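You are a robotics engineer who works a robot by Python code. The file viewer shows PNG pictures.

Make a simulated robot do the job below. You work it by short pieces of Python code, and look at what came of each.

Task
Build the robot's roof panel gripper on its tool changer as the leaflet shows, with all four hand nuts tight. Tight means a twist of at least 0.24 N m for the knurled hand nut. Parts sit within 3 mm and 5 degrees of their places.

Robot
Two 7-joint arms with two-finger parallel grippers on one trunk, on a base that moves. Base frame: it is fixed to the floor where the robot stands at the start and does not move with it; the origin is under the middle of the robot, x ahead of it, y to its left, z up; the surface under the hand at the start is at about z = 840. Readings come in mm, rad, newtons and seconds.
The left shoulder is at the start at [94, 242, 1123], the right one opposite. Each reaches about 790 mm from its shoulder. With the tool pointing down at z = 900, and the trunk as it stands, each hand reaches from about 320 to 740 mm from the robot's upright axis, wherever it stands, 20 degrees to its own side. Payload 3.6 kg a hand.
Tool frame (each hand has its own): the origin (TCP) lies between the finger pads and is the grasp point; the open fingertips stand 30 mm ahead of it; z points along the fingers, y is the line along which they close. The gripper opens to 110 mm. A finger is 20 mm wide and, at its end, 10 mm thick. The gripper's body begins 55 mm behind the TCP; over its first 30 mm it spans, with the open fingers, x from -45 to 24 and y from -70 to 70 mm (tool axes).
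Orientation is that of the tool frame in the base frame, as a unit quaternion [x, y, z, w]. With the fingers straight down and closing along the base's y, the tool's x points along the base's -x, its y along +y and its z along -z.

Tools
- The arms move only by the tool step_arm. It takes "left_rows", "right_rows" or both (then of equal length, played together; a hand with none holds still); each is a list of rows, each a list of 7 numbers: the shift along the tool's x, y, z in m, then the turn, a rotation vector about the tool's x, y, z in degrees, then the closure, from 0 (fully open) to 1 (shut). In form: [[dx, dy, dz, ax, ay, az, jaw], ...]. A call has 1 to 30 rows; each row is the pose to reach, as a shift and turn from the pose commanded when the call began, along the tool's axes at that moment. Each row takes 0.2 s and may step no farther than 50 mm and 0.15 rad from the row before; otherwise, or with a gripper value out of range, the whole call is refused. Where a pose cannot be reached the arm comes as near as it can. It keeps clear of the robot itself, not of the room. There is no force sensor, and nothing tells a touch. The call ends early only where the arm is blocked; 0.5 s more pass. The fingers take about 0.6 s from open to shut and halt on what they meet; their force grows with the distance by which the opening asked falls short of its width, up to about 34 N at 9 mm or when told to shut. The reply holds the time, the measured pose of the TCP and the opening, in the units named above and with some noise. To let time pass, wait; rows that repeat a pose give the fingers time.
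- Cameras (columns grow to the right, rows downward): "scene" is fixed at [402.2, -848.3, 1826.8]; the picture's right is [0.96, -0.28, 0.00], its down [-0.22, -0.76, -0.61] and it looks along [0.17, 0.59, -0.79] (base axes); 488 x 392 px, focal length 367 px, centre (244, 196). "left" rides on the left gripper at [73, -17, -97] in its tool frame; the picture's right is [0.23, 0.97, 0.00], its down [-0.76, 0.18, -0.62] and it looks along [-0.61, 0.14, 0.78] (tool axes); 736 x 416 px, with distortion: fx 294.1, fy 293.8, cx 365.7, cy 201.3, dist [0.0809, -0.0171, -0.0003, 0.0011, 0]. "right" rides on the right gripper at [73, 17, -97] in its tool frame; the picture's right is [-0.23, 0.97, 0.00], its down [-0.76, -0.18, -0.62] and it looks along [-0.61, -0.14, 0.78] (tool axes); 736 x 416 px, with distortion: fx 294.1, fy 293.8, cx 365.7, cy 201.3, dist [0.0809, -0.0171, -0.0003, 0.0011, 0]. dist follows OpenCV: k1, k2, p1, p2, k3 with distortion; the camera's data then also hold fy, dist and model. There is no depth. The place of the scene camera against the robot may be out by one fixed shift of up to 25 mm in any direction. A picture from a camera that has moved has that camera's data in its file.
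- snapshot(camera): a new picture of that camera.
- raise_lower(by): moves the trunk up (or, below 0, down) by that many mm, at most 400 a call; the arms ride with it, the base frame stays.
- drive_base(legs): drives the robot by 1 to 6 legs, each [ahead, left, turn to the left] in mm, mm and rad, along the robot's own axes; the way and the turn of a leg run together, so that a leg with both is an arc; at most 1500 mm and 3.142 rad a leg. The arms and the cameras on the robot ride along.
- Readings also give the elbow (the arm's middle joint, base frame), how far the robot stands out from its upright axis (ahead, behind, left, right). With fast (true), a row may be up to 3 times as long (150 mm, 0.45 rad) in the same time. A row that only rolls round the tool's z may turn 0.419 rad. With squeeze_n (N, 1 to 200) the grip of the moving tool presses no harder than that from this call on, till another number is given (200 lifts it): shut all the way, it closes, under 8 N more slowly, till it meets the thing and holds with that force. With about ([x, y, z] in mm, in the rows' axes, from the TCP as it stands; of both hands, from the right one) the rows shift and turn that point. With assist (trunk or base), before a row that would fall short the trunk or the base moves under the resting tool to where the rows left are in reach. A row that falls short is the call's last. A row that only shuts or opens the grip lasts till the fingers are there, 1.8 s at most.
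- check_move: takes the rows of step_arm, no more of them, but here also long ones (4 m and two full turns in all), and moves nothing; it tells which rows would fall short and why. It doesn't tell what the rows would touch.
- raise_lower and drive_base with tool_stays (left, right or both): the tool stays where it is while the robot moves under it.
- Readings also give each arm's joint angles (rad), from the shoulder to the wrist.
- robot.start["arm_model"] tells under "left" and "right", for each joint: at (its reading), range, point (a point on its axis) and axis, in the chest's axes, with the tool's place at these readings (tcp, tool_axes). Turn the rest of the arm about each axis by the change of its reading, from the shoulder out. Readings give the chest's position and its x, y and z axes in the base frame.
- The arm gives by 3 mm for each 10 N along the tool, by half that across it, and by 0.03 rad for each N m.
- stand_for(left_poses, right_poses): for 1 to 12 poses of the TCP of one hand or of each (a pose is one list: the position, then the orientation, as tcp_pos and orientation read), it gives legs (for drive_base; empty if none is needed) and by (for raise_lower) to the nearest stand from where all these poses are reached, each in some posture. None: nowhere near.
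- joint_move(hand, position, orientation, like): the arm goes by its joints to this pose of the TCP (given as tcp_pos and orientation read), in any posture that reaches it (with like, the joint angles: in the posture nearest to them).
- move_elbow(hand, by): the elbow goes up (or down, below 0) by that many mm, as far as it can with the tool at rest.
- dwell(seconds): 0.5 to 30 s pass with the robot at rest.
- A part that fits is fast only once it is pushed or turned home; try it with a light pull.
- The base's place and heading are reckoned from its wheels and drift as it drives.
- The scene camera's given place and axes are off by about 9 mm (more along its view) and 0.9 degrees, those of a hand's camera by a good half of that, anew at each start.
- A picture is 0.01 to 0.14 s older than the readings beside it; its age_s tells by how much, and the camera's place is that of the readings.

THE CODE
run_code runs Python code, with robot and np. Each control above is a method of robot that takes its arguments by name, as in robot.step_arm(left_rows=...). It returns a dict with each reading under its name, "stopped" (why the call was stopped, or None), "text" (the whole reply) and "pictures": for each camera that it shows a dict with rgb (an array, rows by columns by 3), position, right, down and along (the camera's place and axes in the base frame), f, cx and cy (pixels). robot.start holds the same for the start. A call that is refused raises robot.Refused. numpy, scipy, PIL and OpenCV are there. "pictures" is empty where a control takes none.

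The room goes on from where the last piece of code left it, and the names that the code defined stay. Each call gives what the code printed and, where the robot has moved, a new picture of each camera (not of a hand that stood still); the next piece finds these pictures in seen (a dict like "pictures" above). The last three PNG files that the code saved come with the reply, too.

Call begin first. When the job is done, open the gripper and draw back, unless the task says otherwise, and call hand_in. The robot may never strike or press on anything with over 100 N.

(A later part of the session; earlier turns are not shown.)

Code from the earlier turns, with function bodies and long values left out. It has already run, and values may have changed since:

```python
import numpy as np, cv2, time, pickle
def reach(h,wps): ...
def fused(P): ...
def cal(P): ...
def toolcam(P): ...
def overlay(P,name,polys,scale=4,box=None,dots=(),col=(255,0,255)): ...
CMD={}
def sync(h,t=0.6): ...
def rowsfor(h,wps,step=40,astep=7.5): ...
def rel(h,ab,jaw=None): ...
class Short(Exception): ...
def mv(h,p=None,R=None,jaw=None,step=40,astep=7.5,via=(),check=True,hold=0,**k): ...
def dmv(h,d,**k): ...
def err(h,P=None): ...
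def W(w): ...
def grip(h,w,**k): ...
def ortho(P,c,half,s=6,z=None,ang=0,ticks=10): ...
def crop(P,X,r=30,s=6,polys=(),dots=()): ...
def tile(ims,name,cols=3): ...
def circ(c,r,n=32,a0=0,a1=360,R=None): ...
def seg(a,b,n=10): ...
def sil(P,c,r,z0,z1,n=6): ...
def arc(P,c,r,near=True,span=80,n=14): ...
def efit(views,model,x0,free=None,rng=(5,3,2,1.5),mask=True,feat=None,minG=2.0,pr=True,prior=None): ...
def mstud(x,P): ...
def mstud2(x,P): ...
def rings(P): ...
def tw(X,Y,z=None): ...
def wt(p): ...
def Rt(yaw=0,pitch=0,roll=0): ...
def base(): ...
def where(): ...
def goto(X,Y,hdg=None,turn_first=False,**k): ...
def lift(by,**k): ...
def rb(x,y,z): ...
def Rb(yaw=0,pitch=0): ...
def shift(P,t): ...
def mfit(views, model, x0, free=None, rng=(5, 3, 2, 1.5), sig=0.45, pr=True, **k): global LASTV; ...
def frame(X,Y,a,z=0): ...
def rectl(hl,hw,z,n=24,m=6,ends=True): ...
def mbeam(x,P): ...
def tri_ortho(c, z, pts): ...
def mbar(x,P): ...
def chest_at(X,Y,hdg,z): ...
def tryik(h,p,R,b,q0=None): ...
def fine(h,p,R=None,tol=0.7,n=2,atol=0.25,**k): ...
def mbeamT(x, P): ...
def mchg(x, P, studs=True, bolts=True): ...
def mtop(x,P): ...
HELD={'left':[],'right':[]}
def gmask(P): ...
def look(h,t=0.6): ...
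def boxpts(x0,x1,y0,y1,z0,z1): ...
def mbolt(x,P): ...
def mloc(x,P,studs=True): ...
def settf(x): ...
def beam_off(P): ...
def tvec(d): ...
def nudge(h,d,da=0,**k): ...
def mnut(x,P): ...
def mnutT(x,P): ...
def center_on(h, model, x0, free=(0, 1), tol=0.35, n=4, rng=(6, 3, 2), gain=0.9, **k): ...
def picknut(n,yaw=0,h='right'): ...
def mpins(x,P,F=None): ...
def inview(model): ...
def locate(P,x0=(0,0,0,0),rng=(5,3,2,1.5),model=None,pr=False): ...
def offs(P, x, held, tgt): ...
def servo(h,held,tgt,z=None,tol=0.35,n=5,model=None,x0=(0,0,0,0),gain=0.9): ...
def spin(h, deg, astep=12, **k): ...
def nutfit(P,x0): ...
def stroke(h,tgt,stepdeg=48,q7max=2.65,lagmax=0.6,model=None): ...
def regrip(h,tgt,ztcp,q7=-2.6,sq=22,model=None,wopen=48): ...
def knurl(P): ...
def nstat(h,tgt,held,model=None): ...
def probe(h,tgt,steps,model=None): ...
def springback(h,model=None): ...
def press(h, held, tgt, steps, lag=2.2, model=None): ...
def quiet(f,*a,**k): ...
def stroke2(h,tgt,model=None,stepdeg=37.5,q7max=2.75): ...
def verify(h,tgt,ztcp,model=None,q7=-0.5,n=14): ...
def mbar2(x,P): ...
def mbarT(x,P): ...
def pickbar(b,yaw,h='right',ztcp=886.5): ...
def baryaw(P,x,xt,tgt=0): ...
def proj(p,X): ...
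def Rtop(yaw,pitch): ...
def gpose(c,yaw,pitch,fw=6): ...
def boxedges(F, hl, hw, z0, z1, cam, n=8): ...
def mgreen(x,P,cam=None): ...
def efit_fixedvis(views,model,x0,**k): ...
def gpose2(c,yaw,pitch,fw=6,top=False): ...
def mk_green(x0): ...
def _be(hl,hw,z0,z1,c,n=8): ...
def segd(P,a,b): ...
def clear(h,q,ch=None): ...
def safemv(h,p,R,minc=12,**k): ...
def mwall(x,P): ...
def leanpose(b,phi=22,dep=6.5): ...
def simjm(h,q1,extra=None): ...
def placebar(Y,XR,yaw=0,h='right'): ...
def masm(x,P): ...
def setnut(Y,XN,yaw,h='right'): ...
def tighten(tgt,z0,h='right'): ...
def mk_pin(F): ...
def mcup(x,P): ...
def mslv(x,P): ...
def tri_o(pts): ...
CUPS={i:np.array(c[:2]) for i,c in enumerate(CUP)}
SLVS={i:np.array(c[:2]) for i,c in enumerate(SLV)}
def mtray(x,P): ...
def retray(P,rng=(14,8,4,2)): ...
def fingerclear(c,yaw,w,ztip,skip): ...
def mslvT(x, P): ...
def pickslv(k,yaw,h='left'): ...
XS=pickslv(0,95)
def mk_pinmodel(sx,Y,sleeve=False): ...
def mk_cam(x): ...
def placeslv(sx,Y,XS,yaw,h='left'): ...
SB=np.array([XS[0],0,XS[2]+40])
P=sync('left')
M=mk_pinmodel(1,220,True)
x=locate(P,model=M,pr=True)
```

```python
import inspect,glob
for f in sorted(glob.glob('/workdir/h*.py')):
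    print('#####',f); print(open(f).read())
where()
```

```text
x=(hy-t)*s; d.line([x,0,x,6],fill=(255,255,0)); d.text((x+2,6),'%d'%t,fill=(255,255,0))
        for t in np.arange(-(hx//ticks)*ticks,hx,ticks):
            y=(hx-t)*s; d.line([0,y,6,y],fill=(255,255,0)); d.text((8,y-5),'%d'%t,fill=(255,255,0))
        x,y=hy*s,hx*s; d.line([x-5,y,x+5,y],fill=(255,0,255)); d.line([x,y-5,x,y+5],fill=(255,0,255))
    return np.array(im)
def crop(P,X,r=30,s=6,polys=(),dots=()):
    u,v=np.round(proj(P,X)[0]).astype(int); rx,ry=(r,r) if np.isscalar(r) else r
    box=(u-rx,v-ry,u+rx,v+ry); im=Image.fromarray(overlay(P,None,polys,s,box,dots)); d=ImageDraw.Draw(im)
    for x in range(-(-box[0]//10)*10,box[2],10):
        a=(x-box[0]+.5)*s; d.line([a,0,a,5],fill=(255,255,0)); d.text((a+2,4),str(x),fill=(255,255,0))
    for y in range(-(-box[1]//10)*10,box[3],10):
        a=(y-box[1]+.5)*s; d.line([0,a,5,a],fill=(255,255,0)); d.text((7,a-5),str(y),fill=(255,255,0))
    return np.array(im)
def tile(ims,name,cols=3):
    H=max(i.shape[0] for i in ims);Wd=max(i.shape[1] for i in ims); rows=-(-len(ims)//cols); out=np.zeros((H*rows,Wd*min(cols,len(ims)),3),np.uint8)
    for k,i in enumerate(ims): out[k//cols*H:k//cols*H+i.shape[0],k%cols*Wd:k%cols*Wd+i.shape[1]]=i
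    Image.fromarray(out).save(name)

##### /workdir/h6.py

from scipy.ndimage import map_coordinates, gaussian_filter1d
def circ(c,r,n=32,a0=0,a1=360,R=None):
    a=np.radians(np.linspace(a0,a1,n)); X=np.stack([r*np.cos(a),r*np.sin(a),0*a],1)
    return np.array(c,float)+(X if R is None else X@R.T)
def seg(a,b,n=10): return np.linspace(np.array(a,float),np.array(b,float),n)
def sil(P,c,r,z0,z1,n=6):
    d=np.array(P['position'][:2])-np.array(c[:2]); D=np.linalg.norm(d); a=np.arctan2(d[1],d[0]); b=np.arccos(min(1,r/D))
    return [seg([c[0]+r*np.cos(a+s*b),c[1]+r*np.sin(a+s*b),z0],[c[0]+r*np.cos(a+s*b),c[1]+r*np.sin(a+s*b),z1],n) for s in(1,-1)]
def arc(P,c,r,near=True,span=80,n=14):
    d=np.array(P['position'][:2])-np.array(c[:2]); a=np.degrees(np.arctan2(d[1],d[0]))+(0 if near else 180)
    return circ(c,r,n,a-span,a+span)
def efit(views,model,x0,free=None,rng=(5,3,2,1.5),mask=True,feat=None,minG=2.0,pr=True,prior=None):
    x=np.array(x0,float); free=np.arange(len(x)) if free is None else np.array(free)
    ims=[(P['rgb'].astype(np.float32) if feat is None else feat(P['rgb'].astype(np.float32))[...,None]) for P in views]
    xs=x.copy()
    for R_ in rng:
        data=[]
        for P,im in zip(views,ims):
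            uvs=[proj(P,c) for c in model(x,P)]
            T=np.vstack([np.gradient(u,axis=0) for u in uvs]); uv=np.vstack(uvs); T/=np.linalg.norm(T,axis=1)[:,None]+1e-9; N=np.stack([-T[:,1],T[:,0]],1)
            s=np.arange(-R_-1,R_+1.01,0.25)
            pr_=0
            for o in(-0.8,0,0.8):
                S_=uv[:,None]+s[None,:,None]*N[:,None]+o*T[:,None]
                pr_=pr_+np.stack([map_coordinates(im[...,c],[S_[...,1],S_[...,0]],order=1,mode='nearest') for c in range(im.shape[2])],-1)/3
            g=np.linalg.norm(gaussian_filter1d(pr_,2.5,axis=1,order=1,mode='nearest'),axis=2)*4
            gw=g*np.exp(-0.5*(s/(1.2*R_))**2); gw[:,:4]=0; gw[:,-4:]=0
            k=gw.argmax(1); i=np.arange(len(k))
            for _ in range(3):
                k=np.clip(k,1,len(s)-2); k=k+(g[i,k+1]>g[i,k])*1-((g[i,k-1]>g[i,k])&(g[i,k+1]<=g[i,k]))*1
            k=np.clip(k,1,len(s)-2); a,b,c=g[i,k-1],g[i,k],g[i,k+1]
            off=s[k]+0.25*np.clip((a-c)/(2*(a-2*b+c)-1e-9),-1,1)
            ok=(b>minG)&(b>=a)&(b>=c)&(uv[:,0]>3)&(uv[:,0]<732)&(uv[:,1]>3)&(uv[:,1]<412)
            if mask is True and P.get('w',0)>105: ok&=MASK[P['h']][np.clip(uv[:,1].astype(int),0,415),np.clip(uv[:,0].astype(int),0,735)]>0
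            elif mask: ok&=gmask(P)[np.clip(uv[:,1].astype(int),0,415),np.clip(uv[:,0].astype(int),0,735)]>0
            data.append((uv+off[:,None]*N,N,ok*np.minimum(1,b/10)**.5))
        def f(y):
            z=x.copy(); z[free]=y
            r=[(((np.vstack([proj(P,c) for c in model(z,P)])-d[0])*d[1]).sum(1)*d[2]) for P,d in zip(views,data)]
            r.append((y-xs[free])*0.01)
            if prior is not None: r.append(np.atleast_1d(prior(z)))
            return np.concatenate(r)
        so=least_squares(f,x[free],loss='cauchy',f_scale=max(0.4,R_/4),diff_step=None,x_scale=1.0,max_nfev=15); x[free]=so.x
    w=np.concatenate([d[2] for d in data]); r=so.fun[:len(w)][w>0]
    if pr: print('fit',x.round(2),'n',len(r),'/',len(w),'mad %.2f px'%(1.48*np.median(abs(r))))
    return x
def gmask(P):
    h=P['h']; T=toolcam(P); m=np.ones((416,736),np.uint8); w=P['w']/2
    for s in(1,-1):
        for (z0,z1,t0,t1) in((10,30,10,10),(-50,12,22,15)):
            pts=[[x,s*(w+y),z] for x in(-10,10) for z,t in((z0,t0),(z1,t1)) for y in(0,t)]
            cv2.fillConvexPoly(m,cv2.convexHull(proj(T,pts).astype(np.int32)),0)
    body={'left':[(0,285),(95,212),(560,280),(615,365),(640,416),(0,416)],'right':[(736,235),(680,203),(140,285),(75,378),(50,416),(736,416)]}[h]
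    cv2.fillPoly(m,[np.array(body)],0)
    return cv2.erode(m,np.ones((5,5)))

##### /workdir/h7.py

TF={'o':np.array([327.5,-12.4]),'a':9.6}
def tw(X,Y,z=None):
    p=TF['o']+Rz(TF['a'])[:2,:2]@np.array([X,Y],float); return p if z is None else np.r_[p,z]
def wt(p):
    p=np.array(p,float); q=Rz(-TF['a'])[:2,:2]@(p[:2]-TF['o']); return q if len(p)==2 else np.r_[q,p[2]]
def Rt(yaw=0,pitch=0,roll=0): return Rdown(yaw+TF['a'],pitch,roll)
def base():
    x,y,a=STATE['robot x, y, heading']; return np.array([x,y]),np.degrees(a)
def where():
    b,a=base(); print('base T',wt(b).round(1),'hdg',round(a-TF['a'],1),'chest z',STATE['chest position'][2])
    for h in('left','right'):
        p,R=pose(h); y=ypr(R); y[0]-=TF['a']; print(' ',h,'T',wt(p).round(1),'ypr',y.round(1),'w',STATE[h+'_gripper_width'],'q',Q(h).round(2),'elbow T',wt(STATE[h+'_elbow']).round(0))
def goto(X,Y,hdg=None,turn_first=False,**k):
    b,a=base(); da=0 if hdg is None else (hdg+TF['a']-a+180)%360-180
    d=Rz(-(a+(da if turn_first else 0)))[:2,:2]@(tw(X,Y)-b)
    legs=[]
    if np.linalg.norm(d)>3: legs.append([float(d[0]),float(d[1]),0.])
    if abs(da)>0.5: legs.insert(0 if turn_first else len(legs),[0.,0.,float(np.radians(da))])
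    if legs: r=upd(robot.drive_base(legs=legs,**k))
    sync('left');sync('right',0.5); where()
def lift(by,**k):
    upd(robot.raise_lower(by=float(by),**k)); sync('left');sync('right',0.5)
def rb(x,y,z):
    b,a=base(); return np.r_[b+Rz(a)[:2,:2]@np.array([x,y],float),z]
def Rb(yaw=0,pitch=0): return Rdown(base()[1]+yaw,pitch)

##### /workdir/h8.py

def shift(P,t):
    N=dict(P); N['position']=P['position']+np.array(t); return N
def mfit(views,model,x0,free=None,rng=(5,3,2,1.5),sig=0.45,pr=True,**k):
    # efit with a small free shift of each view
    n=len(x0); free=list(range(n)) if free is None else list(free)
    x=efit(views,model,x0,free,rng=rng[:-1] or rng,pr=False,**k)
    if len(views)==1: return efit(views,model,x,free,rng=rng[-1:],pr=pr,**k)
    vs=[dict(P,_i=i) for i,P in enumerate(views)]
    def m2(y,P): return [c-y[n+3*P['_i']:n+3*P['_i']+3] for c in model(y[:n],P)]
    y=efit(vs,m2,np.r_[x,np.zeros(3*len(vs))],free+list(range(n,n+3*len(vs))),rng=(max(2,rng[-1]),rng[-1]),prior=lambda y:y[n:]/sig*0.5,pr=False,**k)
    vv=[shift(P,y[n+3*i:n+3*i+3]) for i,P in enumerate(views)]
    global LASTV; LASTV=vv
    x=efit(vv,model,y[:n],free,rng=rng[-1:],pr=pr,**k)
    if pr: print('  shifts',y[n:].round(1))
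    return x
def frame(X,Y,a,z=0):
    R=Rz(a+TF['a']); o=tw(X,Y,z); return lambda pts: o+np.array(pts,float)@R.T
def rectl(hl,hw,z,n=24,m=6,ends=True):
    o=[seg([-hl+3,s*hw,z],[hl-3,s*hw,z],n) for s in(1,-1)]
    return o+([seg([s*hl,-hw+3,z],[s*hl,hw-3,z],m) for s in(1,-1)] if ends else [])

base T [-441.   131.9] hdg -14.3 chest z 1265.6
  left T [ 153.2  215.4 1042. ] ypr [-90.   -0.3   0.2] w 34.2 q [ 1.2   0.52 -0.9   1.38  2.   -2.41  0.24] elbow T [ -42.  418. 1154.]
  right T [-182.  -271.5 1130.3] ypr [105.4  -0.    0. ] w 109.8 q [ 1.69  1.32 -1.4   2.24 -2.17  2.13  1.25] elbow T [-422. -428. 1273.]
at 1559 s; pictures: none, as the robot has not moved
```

```python
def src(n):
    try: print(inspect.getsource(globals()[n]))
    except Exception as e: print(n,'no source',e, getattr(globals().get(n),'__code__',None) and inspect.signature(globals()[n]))
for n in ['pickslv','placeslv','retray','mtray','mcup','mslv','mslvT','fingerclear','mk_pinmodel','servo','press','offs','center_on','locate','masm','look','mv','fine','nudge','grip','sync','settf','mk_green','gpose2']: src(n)
```

```text
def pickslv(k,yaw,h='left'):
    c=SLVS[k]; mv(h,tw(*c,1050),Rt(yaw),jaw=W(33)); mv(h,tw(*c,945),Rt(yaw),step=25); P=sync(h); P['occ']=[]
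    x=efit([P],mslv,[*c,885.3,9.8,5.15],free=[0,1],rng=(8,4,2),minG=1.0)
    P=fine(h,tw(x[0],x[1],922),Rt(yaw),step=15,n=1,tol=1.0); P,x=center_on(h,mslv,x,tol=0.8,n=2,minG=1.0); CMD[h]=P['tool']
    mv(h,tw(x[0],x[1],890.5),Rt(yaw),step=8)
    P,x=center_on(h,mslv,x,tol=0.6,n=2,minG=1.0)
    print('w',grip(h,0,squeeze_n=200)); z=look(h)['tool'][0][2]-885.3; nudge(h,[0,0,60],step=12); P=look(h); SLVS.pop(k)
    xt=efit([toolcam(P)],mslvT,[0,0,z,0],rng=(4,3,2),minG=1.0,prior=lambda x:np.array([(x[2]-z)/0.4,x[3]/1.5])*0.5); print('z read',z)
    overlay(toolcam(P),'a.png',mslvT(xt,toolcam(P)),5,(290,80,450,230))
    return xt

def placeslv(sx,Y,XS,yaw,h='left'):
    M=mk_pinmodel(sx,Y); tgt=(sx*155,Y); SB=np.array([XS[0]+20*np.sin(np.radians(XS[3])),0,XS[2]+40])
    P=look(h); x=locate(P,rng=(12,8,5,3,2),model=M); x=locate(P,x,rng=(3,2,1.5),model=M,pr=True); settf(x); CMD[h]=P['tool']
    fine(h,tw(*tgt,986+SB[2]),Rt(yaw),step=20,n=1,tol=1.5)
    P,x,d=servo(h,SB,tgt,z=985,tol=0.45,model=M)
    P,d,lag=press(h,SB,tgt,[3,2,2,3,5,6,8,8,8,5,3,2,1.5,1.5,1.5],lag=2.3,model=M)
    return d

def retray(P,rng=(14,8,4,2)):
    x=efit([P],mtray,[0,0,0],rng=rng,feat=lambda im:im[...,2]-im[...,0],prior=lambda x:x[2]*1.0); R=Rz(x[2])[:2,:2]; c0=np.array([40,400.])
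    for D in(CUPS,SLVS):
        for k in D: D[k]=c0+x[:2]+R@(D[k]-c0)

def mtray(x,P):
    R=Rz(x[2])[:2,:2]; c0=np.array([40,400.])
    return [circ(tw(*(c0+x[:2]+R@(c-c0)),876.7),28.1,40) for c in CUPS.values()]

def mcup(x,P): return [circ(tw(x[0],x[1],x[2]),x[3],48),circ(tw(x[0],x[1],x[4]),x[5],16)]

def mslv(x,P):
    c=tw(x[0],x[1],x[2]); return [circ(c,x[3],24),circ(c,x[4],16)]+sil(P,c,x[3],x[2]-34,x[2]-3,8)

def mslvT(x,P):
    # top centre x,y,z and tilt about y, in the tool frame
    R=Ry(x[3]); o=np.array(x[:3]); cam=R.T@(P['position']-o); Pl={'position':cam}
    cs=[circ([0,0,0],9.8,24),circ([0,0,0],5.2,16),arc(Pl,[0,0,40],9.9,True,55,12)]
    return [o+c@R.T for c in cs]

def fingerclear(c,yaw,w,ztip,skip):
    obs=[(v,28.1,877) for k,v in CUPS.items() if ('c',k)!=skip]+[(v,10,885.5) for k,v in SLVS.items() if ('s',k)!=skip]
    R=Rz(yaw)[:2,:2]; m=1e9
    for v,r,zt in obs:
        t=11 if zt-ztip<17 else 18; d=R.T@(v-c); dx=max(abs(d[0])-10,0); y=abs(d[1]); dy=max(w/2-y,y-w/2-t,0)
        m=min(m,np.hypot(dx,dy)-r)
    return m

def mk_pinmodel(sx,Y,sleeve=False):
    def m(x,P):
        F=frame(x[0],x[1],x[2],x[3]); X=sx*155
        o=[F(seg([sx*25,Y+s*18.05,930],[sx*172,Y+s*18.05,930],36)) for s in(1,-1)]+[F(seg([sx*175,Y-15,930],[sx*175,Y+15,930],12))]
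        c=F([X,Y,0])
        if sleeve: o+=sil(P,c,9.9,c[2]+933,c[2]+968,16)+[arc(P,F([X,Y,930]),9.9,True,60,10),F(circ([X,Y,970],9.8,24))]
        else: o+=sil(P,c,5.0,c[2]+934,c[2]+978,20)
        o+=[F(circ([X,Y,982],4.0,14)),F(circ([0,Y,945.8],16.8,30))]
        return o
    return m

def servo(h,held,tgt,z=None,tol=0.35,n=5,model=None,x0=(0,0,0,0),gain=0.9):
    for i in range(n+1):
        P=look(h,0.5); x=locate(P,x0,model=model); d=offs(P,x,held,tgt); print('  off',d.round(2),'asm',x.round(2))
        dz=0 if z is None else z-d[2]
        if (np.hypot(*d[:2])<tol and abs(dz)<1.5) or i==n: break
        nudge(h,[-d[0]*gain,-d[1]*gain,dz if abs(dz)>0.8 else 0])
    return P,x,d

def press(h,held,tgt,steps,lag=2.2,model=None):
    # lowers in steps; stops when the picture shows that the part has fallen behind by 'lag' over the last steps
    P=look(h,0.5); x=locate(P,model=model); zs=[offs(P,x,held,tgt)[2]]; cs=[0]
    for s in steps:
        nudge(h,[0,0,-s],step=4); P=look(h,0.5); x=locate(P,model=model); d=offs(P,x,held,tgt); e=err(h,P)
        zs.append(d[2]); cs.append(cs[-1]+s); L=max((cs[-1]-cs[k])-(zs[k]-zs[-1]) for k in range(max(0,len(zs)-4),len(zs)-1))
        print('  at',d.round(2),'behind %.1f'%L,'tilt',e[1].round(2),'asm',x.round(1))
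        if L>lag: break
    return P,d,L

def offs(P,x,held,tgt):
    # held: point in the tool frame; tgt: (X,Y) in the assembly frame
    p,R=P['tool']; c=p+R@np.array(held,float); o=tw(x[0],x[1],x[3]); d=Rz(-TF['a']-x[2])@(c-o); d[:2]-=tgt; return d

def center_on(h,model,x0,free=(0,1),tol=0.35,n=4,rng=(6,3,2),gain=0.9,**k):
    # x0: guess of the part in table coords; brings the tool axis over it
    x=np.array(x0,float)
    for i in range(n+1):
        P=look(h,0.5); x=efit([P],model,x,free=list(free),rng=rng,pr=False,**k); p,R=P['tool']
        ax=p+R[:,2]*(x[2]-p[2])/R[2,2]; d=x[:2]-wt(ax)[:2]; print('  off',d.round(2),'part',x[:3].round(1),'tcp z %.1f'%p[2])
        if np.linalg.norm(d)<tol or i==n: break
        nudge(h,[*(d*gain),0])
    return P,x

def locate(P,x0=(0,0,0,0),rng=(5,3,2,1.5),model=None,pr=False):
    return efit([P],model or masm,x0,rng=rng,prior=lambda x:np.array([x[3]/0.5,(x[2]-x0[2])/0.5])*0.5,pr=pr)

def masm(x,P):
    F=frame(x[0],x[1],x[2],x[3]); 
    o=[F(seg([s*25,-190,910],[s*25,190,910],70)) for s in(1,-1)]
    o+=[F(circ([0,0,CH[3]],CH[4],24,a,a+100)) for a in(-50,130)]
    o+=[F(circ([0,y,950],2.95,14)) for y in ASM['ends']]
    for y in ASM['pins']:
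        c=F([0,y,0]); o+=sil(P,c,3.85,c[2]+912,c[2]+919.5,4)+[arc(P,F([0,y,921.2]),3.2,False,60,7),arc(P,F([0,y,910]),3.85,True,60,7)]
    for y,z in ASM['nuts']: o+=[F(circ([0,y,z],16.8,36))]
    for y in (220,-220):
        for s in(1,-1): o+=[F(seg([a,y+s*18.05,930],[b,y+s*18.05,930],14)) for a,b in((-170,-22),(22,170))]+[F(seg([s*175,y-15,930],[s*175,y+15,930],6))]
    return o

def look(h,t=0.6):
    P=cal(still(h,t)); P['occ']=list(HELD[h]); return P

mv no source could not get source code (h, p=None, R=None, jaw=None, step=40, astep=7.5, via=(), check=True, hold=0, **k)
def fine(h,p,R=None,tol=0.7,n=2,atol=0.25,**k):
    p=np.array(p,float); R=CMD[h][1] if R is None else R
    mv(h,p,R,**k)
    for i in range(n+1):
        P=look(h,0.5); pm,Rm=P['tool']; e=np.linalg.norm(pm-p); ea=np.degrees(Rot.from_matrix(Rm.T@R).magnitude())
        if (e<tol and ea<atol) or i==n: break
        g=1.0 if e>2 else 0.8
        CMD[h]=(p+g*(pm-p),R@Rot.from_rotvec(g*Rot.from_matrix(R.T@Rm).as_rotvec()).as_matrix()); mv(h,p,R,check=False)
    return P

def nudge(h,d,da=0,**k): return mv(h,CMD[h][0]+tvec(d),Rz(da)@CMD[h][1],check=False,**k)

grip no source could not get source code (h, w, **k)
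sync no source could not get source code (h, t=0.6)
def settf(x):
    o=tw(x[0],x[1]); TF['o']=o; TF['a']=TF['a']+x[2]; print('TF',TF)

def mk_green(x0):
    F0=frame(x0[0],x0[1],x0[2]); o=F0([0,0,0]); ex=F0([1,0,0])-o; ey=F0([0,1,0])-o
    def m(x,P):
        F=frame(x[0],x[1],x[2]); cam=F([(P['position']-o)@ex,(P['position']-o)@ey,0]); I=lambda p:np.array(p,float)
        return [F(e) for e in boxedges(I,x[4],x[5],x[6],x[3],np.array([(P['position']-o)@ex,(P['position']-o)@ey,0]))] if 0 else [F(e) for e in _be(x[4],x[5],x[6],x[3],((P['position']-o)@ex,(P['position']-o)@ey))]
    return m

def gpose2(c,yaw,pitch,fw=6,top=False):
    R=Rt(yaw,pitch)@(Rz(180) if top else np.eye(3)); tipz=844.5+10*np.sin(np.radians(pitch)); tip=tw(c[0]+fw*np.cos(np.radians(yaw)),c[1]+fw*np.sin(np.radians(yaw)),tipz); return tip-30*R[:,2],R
at 1559 s; pictures: none, as the robot has not moved
```

```python
mv('left',tw(100,260,1090),Rt(-60),jaw=W(33))
mv('left',tw(-20,400,1080),Rt(0))
goto(-525,170)
print(reach('left',[(tw(-20,400,1060),Rt(0)),(tw(-55,455,890),Rt(0)),(tw(-155,220,1090),Rt(-90)),(tw(-155,220,975),Rt(-90)),(tw(-155,220,975),Rt(0))]))
mv('left',tw(-20,400,1060),Rt(0)); P=look('left'); retray(P); print(CUPS,SLVS)
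overlay(P,'a.png',mtray([0,0,0],P)+[circ(tw(*c,885.3),10) for c in SLVS.values()],2)
```

```text
base T [-519.6  169. ] hdg -14.9 chest z 1266.9
  left T [-102.3  437.2 1080.9] ypr [-0.2 -0.   0. ] w 33.1 q [ 1.26  1.46 -1.13  2.26  2.22 -2.    1.7 ] elbow T [-274.  671. 1254.]
  right T [-267.  -234.3 1129.8] ypr [105.1  -0.    0. ] w 109.8 q [ 1.69  1.32 -1.4   2.24 -2.18  2.13  1.25] elbow T [-507. -387. 1271.]
(True, 'every row is in reach')
fit [ 1.17 -0.54  0.33] n 130 / 160 mad 0.16 px
{0: array([116.487, 396.726]), 1: array([ 45.251, 440.077]), 2: array([ 46.179, 362.112]), 3: array([-29.386, 390.765])} {1: array([102.278, 339.815]), 2: array([-12.642, 456.699]), 3: array([-53.98 , 454.525])}
at 1567 s; pictures: scene, right, left, a.png
```

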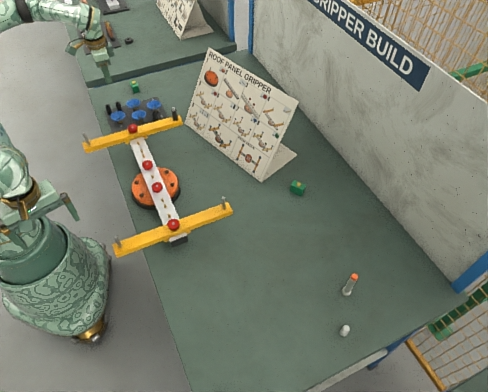

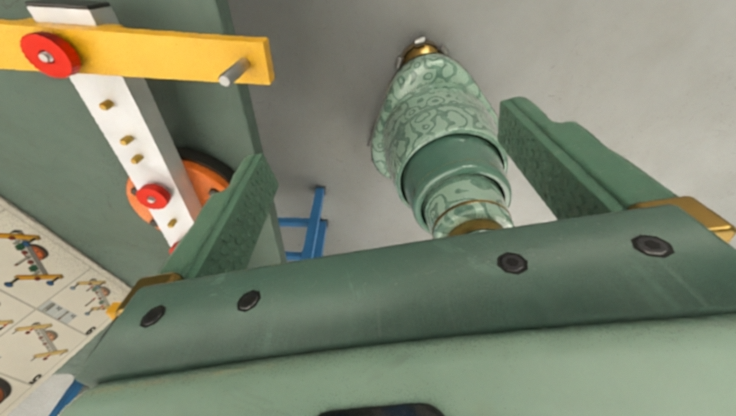

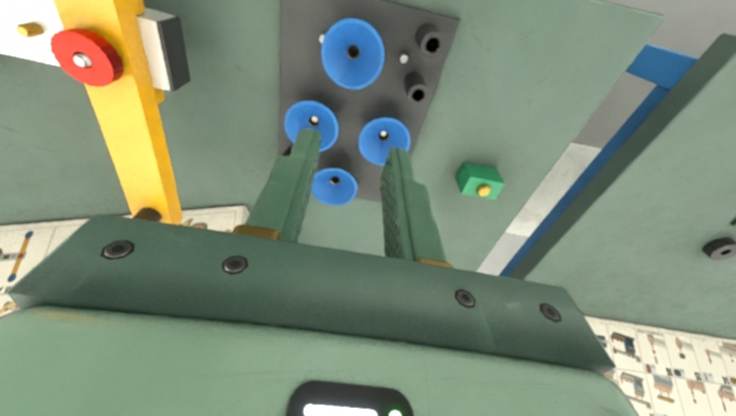

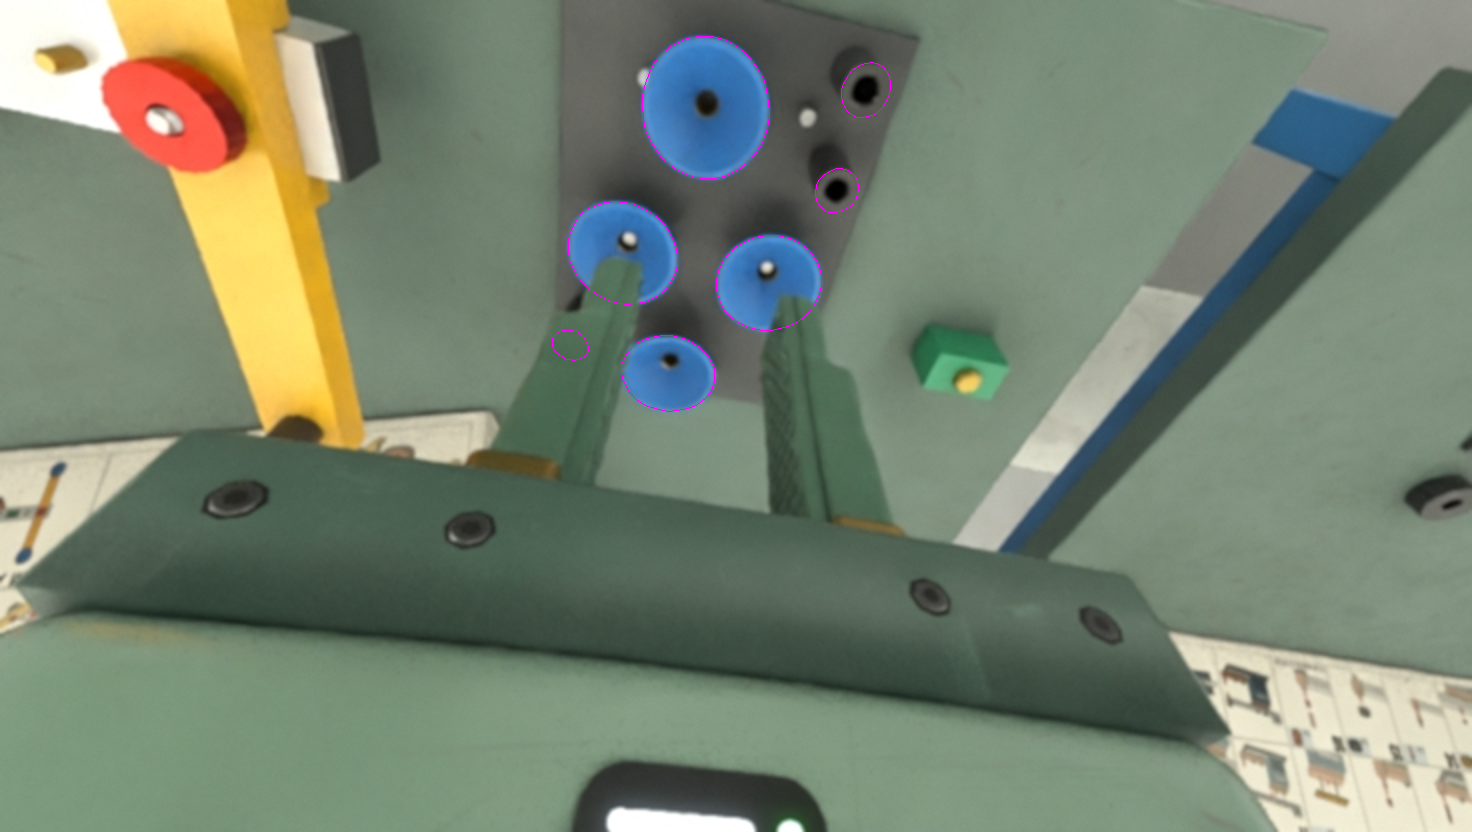

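```python
print([ (y,round(fingerclear(SLVS[3],y,33,860.5,('s',3)),1)) for y in (-30,-15,0,15,30)])
XS=pickslv(3,0)
HELD['left']=[np.vstack([circ([XS[0],0,z],10.5,16) for z in(XS[2],XS[2]+40)])]
```

```text
[(-30, np.float64(14.7)), (-15, np.float64(12.9)), (0, np.float64(11.0)), (15, np.float64(12.4)), (30, np.float64(11.9))]
fit [-55.76 454.46 885.3    9.8    5.15] n 56 / 56 mad 0.37 px
  off [ 1.31 -0.13] part [-55.1 455.6 885.3] tcp z 922.1
  off [0.2  0.43] part [-54.  454.8 885.3] tcp z 922.0
  off [0.77 0.4 ] part [-54.8 455.4 885.3] tcp z 890.5
  off [-1.58 -1.04] part [-56.3 454.5 885.3] tcp z 888.4
  off [-0.14 -0.55] part [-55.4 455.6 885.3] tcp z 888.6
w 18.8
fit [ 0.4  -0.23  3.3  -0.95] n 38 / 52 mad 0.29 px
z read 3.5103348187966503
at 1581 s; pictures: scene, left, a.png
```

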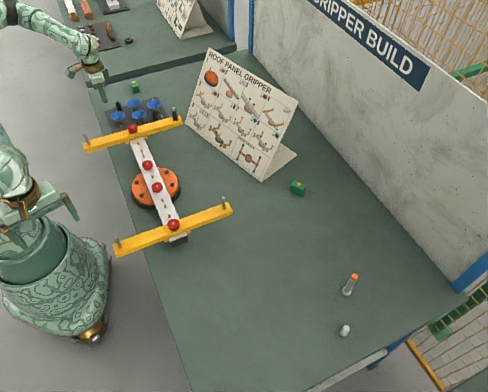

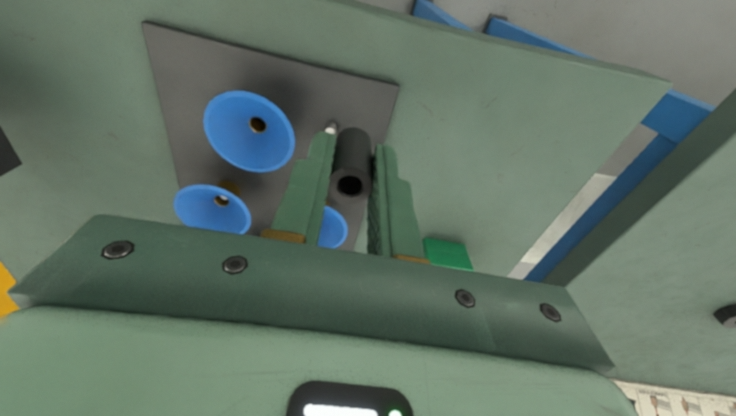

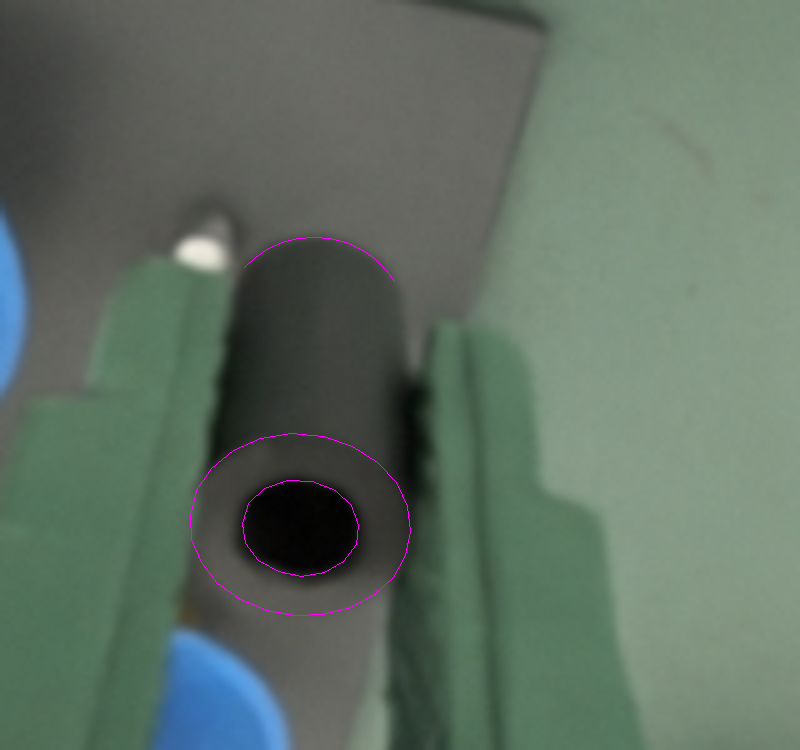

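```python
sync('left',0.3); mv('left',tw(-55,450,1090),Rt(0)); mv('left',tw(-155,225,1090),Rt(-90))
M=mk_pinmodel(-1,220); P=look('left'); x=locate(P,rng=(12,8,5,3,2),model=M,pr=True); overlay(P,'a.png',M(x,P),2); where()
```

```text
Traceback (most recent call last):
  File "code126", line 1, in <module>
    sync('left',0.3); mv('left',tw(-55,450,1090),Rt(0)); mv('left',tw(-155,225,1090),Rt(-90))
    ~~~~^^^^^^^^^^^^
  File "code16", line 10, in still
    upd(robot.dwell(seconds=t)); P=snap(h); P['tcp']=pose(h); P['h']=h; P['q']=Q(h); P['w']=STATE[h+'_gripper_width']; return P
        ~~~~~~~~~~~^^^^^^^^^^^
Refused: 0.3 is not a number from 0.5 to 30
at 1581 s; pictures: none, as the robot has not moved
```

```python
sync('left'); mv('left',tw(-55,450,1090),Rt(0)); mv('left',tw(-155,225,1090),Rt(-90))
M=mk_pinmodel(-1,220); P=look('left'); x=locate(P,rng=(12,8,5,3,2),model=M,pr=True); overlay(P,'a.png',M(x,P),2); where()
```

```text
fit [-0.18 -0.93  0.09  0.4 ] n 168 / 168 mad 0.20 px
base T [-519.6  169. ] hdg -14.9 chest z 1266.9
  left T [-157.2  227.8 1088.2] ypr [-90.    0.2  -0.2] w 18.8 q [ 1.35  0.72 -1.19  2.3   2.39 -2.34  1.09] elbow T [-127.  504. 1199.]
  right T [-267.  -234.3 1129.8] ypr [105.1  -0.    0. ] w 109.8 q [ 1.69  1.32 -1.4   2.24 -2.18  2.13  1.25] elbow T [-507. -387. 1271.]
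at 1586 s; pictures: scene, left, a.png
```

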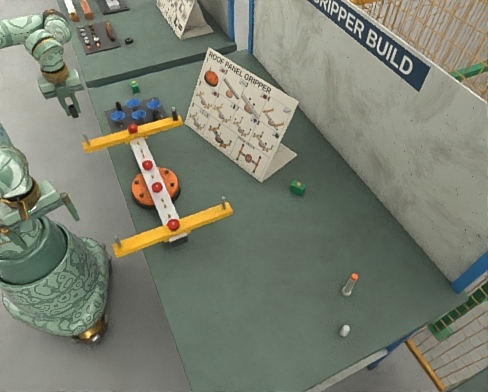

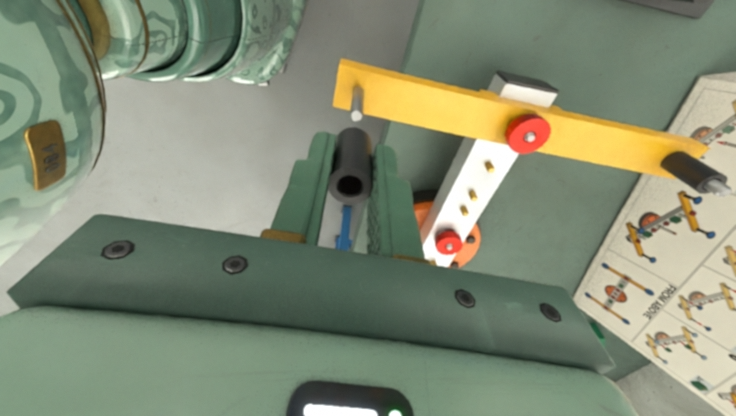

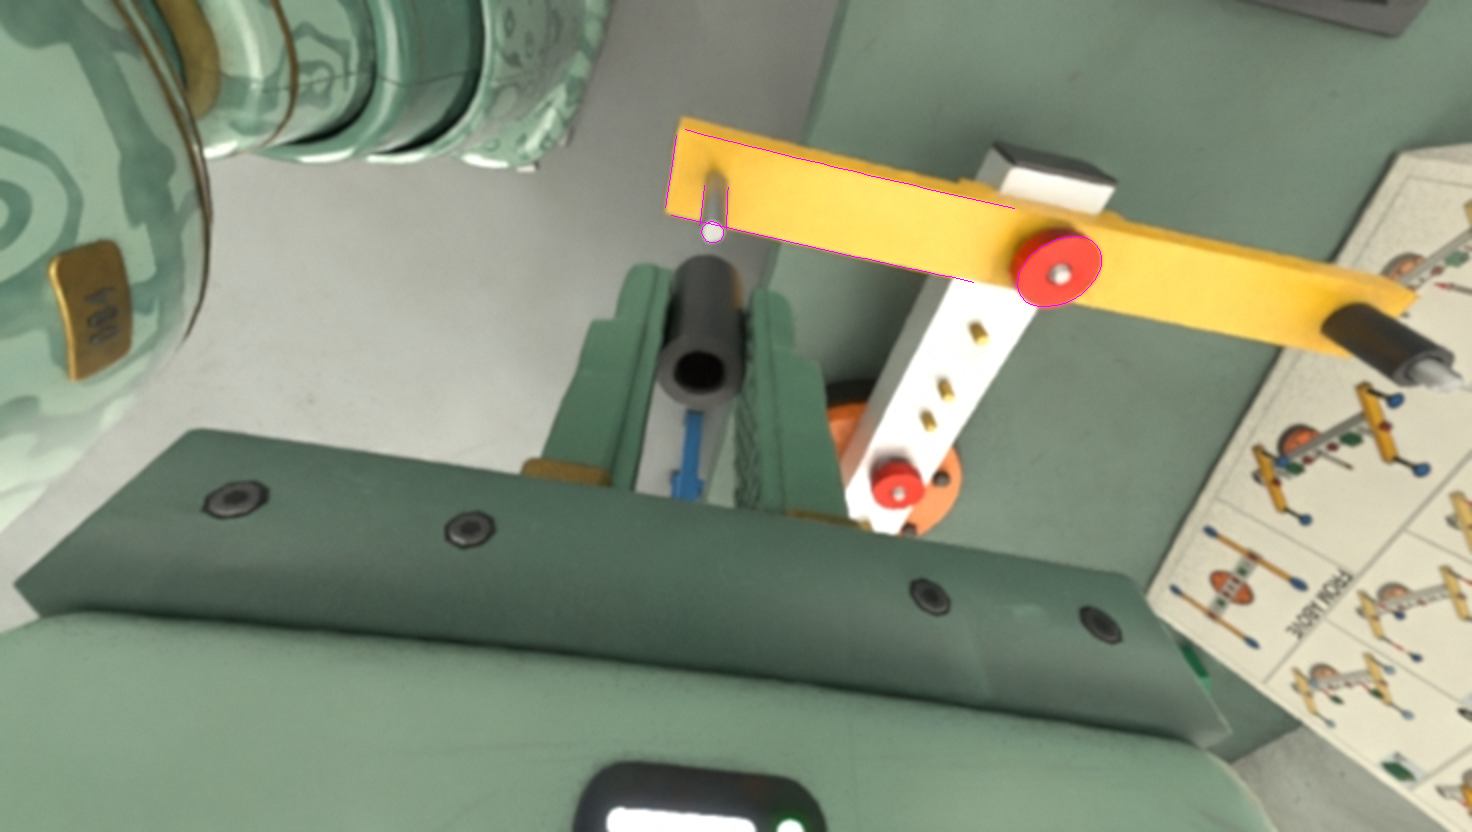

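```python
d=placeslv(-1,220,XS,-90)
```

```text
fit [-0.32 -1.08  0.05  0.22] n 168 / 168 mad 0.22 px
TF {'o': array([331.392, -19.589]), 'a': np.float64(7.95344216160197)}
  off [  0.58   0.08 984.29] asm [-0.53 -0.74  0.01  0.74]
  off [ -0.4   -0.75 983.85] asm [ 0.29 -0.33 -0.05  0.57]
  off [  0.35   0.02 985.43] asm [-0.47 -1.42 -0.14  0.43]
  at [  0.74  -0.13 981.99] behind -0.4 tilt [ 0.23  0.03 -0.13] asm [-0.1 -0.6 -0.1  0.4]
  at [ -0.08   0.25 979.84] behind -0.2 tilt [ 0.25  0.06 -0.1 ] asm [ 0.1 -0.4 -0.1  0.5]
  at [  0.32   0.08 978.28] behind 0.4 tilt [ 0.2   0.02 -0.08] asm [ 0.6 -1.  -0.   0.8]
  at [  0.66  -0.09 974.96] behind 0.1 tilt [ 0.25  0.07 -0.12] asm [ 0.  -0.3 -0.1  0.4]
  at [  0.36   0.06 969.98] behind 0.1 tilt [ 0.29  0.04 -0.03] asm [-0.2 -0.3  0.   0.5]
  at [ -0.06   0.08 964.  ] behind 0.0 tilt [0.23 0.08 0.07] asm [ 0.3 -0.6  0.1  1. ]
  at [ -0.47   0.35 956.1 ] behind 0.1 tilt [ 0.16 -0.14  0.03] asm [ 0.7 -0.2  0.   0.6]
  at [ -0.41   0.39 949.09] behind 1.1 tilt [ 0.09 -0.1  -0.06] asm [-0.3 -0.3 -0.1  0.5]
  at [  0.01  -0.04 940.42] behind 0.4 tilt [ 0.16 -0.02 -0.  ] asm [ 0.6  0.2 -0.1  0.4]
  at [ -0.33   0.01 934.44] behind -0.7 tilt [ 0.17 -0.02  0.  ] asm [ 0.2  0.1 -0.1  0.6]
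  at [  0.17   0.39 931.01] behind -0.4 tilt [ 0.09  0.02 -0.03] asm [ 0.  -0.4 -0.1 -0.6]
  at [  0.34  -0.04 929.61] behind 0.6 tilt [ 0.12 -0.04 -0.01] asm [ 0.2  0.1 -0.1  0.4]
  at [  0.09  -0.   929.2 ] behind 1.7 tilt [ 0.1  -0.11  0.02] asm [ 0.2  0.2 -0.1  0.3]
  at [ -0.04   0.08 929.31] behind 3.3 tilt [ 0.13 -0.09  0.06] asm [ 0.7  0.4 -0.   0.2]
at 1608 s; pictures: scene, left
```

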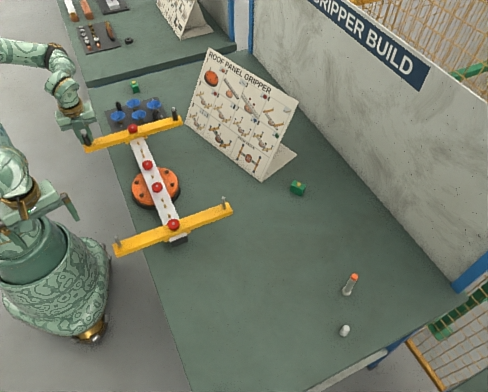

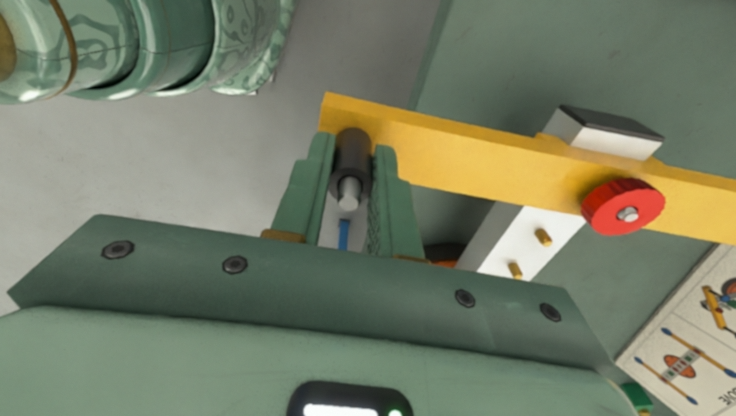

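```python
def relslv(h='left'):
    nudge(h,[0,0,2.5]); grip(h,34); HELD[h]=[]; nudge(h,[0,0,70],step=15); return sync(h)
P=relslv(); overlay(P,'b.png',[],2)
mv('left',tw(-155,230,1090),Rt(-90)); mv('left',tw(-20,400,1060),Rt(0)); P=look('left'); retray(P)
print([ (y,round(fingerclear(SLVS[2],y,33,860.5,('s',2)),1)) for y in (-30,-15,0,15,30)])
XS=pickslv(2,0)
HELD['left']=[np.vstack([circ([XS[0],0,z],10.5,16) for z in(XS[2],XS[2]+40)])]
```

```text
fit [ 0.18  1.53 -0.03] n 128 / 160 mad 0.15 px
[(-30, np.float64(10.8)), (-15, np.float64(12.4)), (0, np.float64(10.9)), (15, np.float64(11.3)), (30, np.float64(7.4))]
fit [-13.48 458.46 885.3    9.8    5.15] n 54 / 56 mad 0.36 px
  off [-0.17 -0.88] part [-12.8 458.4 885.3] tcp z 921.0
  off [0.07 0.11] part [-12.9 459.5 885.3] tcp z 922.0
  off [-1.58 -0.58] part [-13.1 458.5 885.3] tcp z 890.0
  off [ 0.24 -0.6 ] part [-13.6 457.5 885.3] tcp z 889.2
  off [0.57 0.44] part [-12.3 458.8 885.3] tcp z 889.1
w 18.7
fit [ 0.3  -0.22  2.78 -0.67] n 38 / 52 mad 0.47 px
z read 4.348185431453544
at 1629 s; pictures: scene, left, b.png, a.png
```

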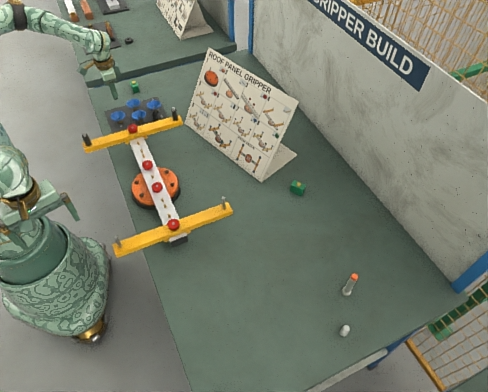

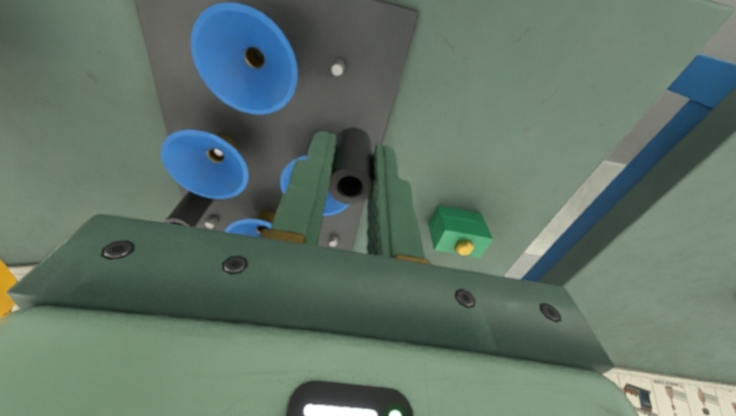

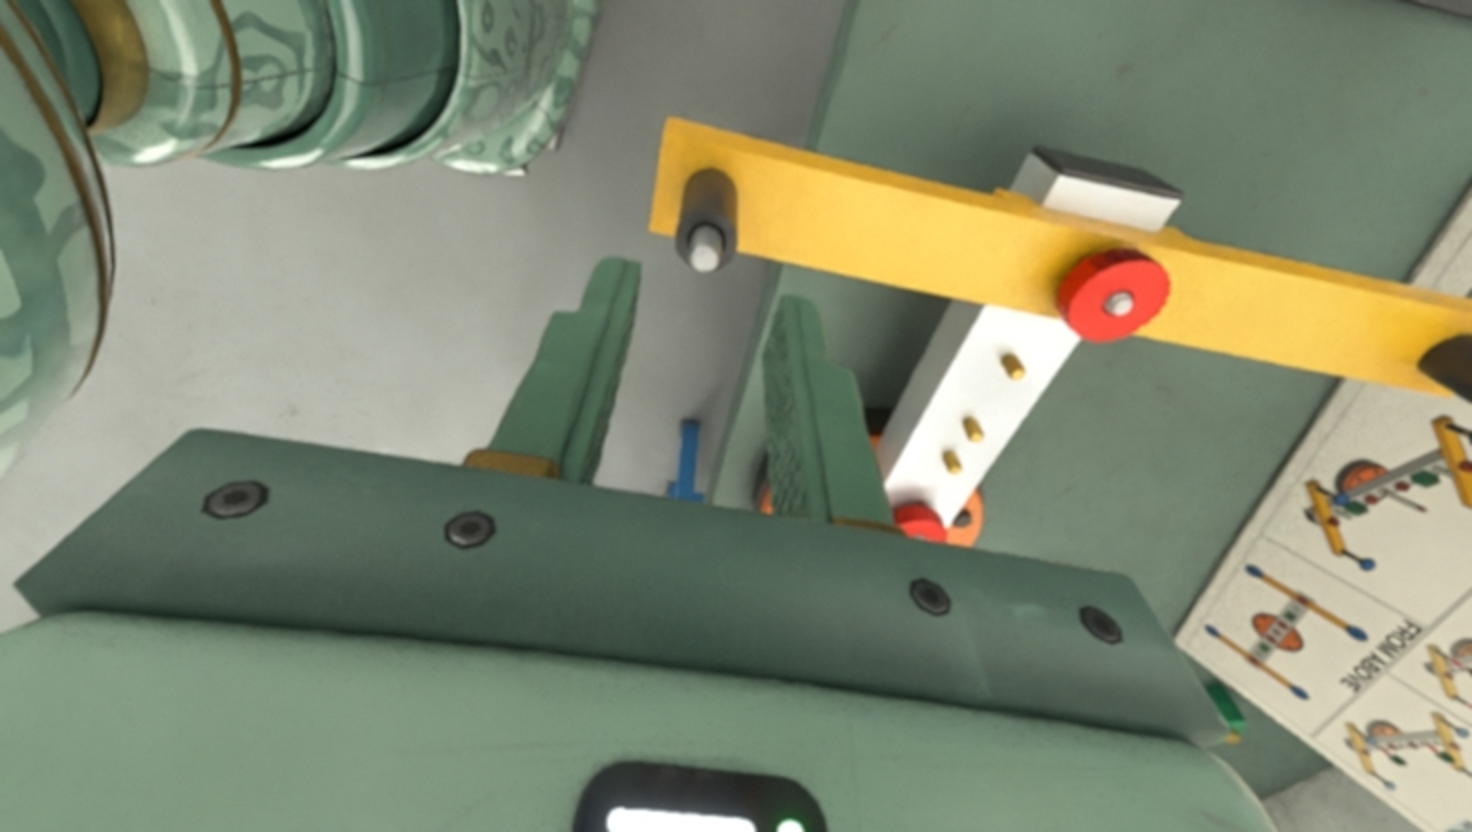

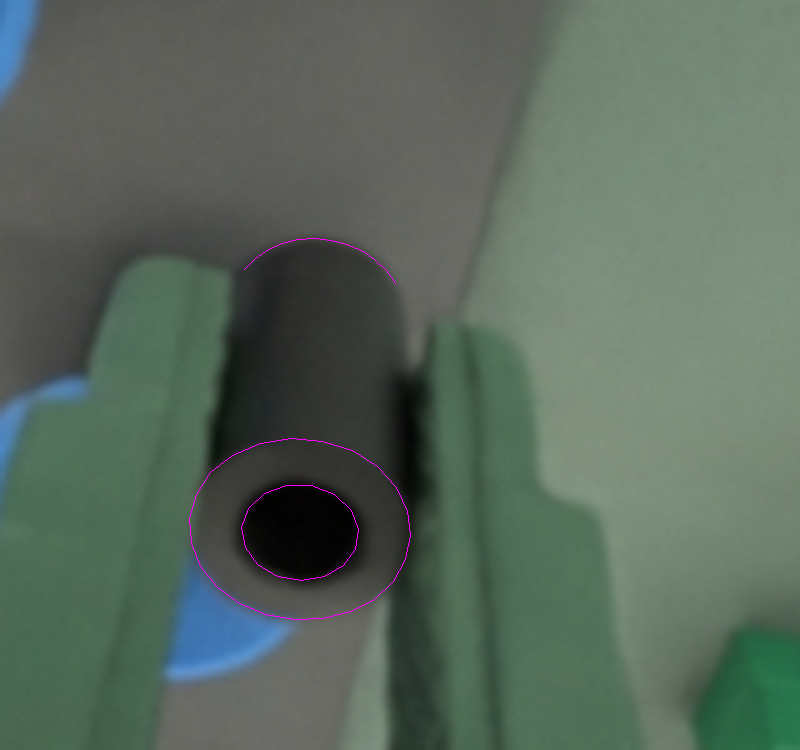

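```python
sync('left'); mv('left',tw(-15,455,1090),Rt(0)); mv('left',tw(-155,225,1095),Rt(-90))
b=wt(base()[0]); goto(b[0],b[1]-440)
mv('left',tw(-155,-215,1090),Rt(-90))
M=mk_pinmodel(-1,-220); P=look('left'); x=locate(P,rng=(16,10,5,3,2),model=M,pr=True); overlay(P,'a.png',M(x,P),2); where()
```

```text
base T [-517.3 -274.2] hdg -14.4 chest z 1266.5
  left T [-156.3 -216.5 1092.1] ypr [-89.7   0.1  -0.2] w 18.7 q [ 1.35  0.7  -1.18  2.29  2.41 -2.37  1.11] elbow T [-122.   61. 1198.]
  right T [-264.5 -675.7 1129.9] ypr [105.5  -0.    0. ] w 109.8 q [ 1.69  1.32 -1.4   2.24 -2.18  2.13  1.25] elbow T [-503. -828. 1277.]
fit [ 6.65 -5.51 -0.02 -1.  ] n 168 / 168 mad 0.20 px
base T [-517.3 -274.2] hdg -14.4 chest z 1266.5
  left T [-155.4 -216.3 1088.3] ypr [-89.7   0.1  -0.2] w 18.7 q [ 1.34  0.7  -1.18  2.29  2.4  -2.37  1.1 ] elbow T [-125.   61. 1196.]
  right T [-264.5 -675.7 1129.9] ypr [105.5  -0.    0. ] w 109.8 q [ 1.69  1.32 -1.4   2.24 -2.18  2.13  1.25] elbow T [-503. -828. 1277.]
at 1639 s; pictures: scene, right, left, a.png
```

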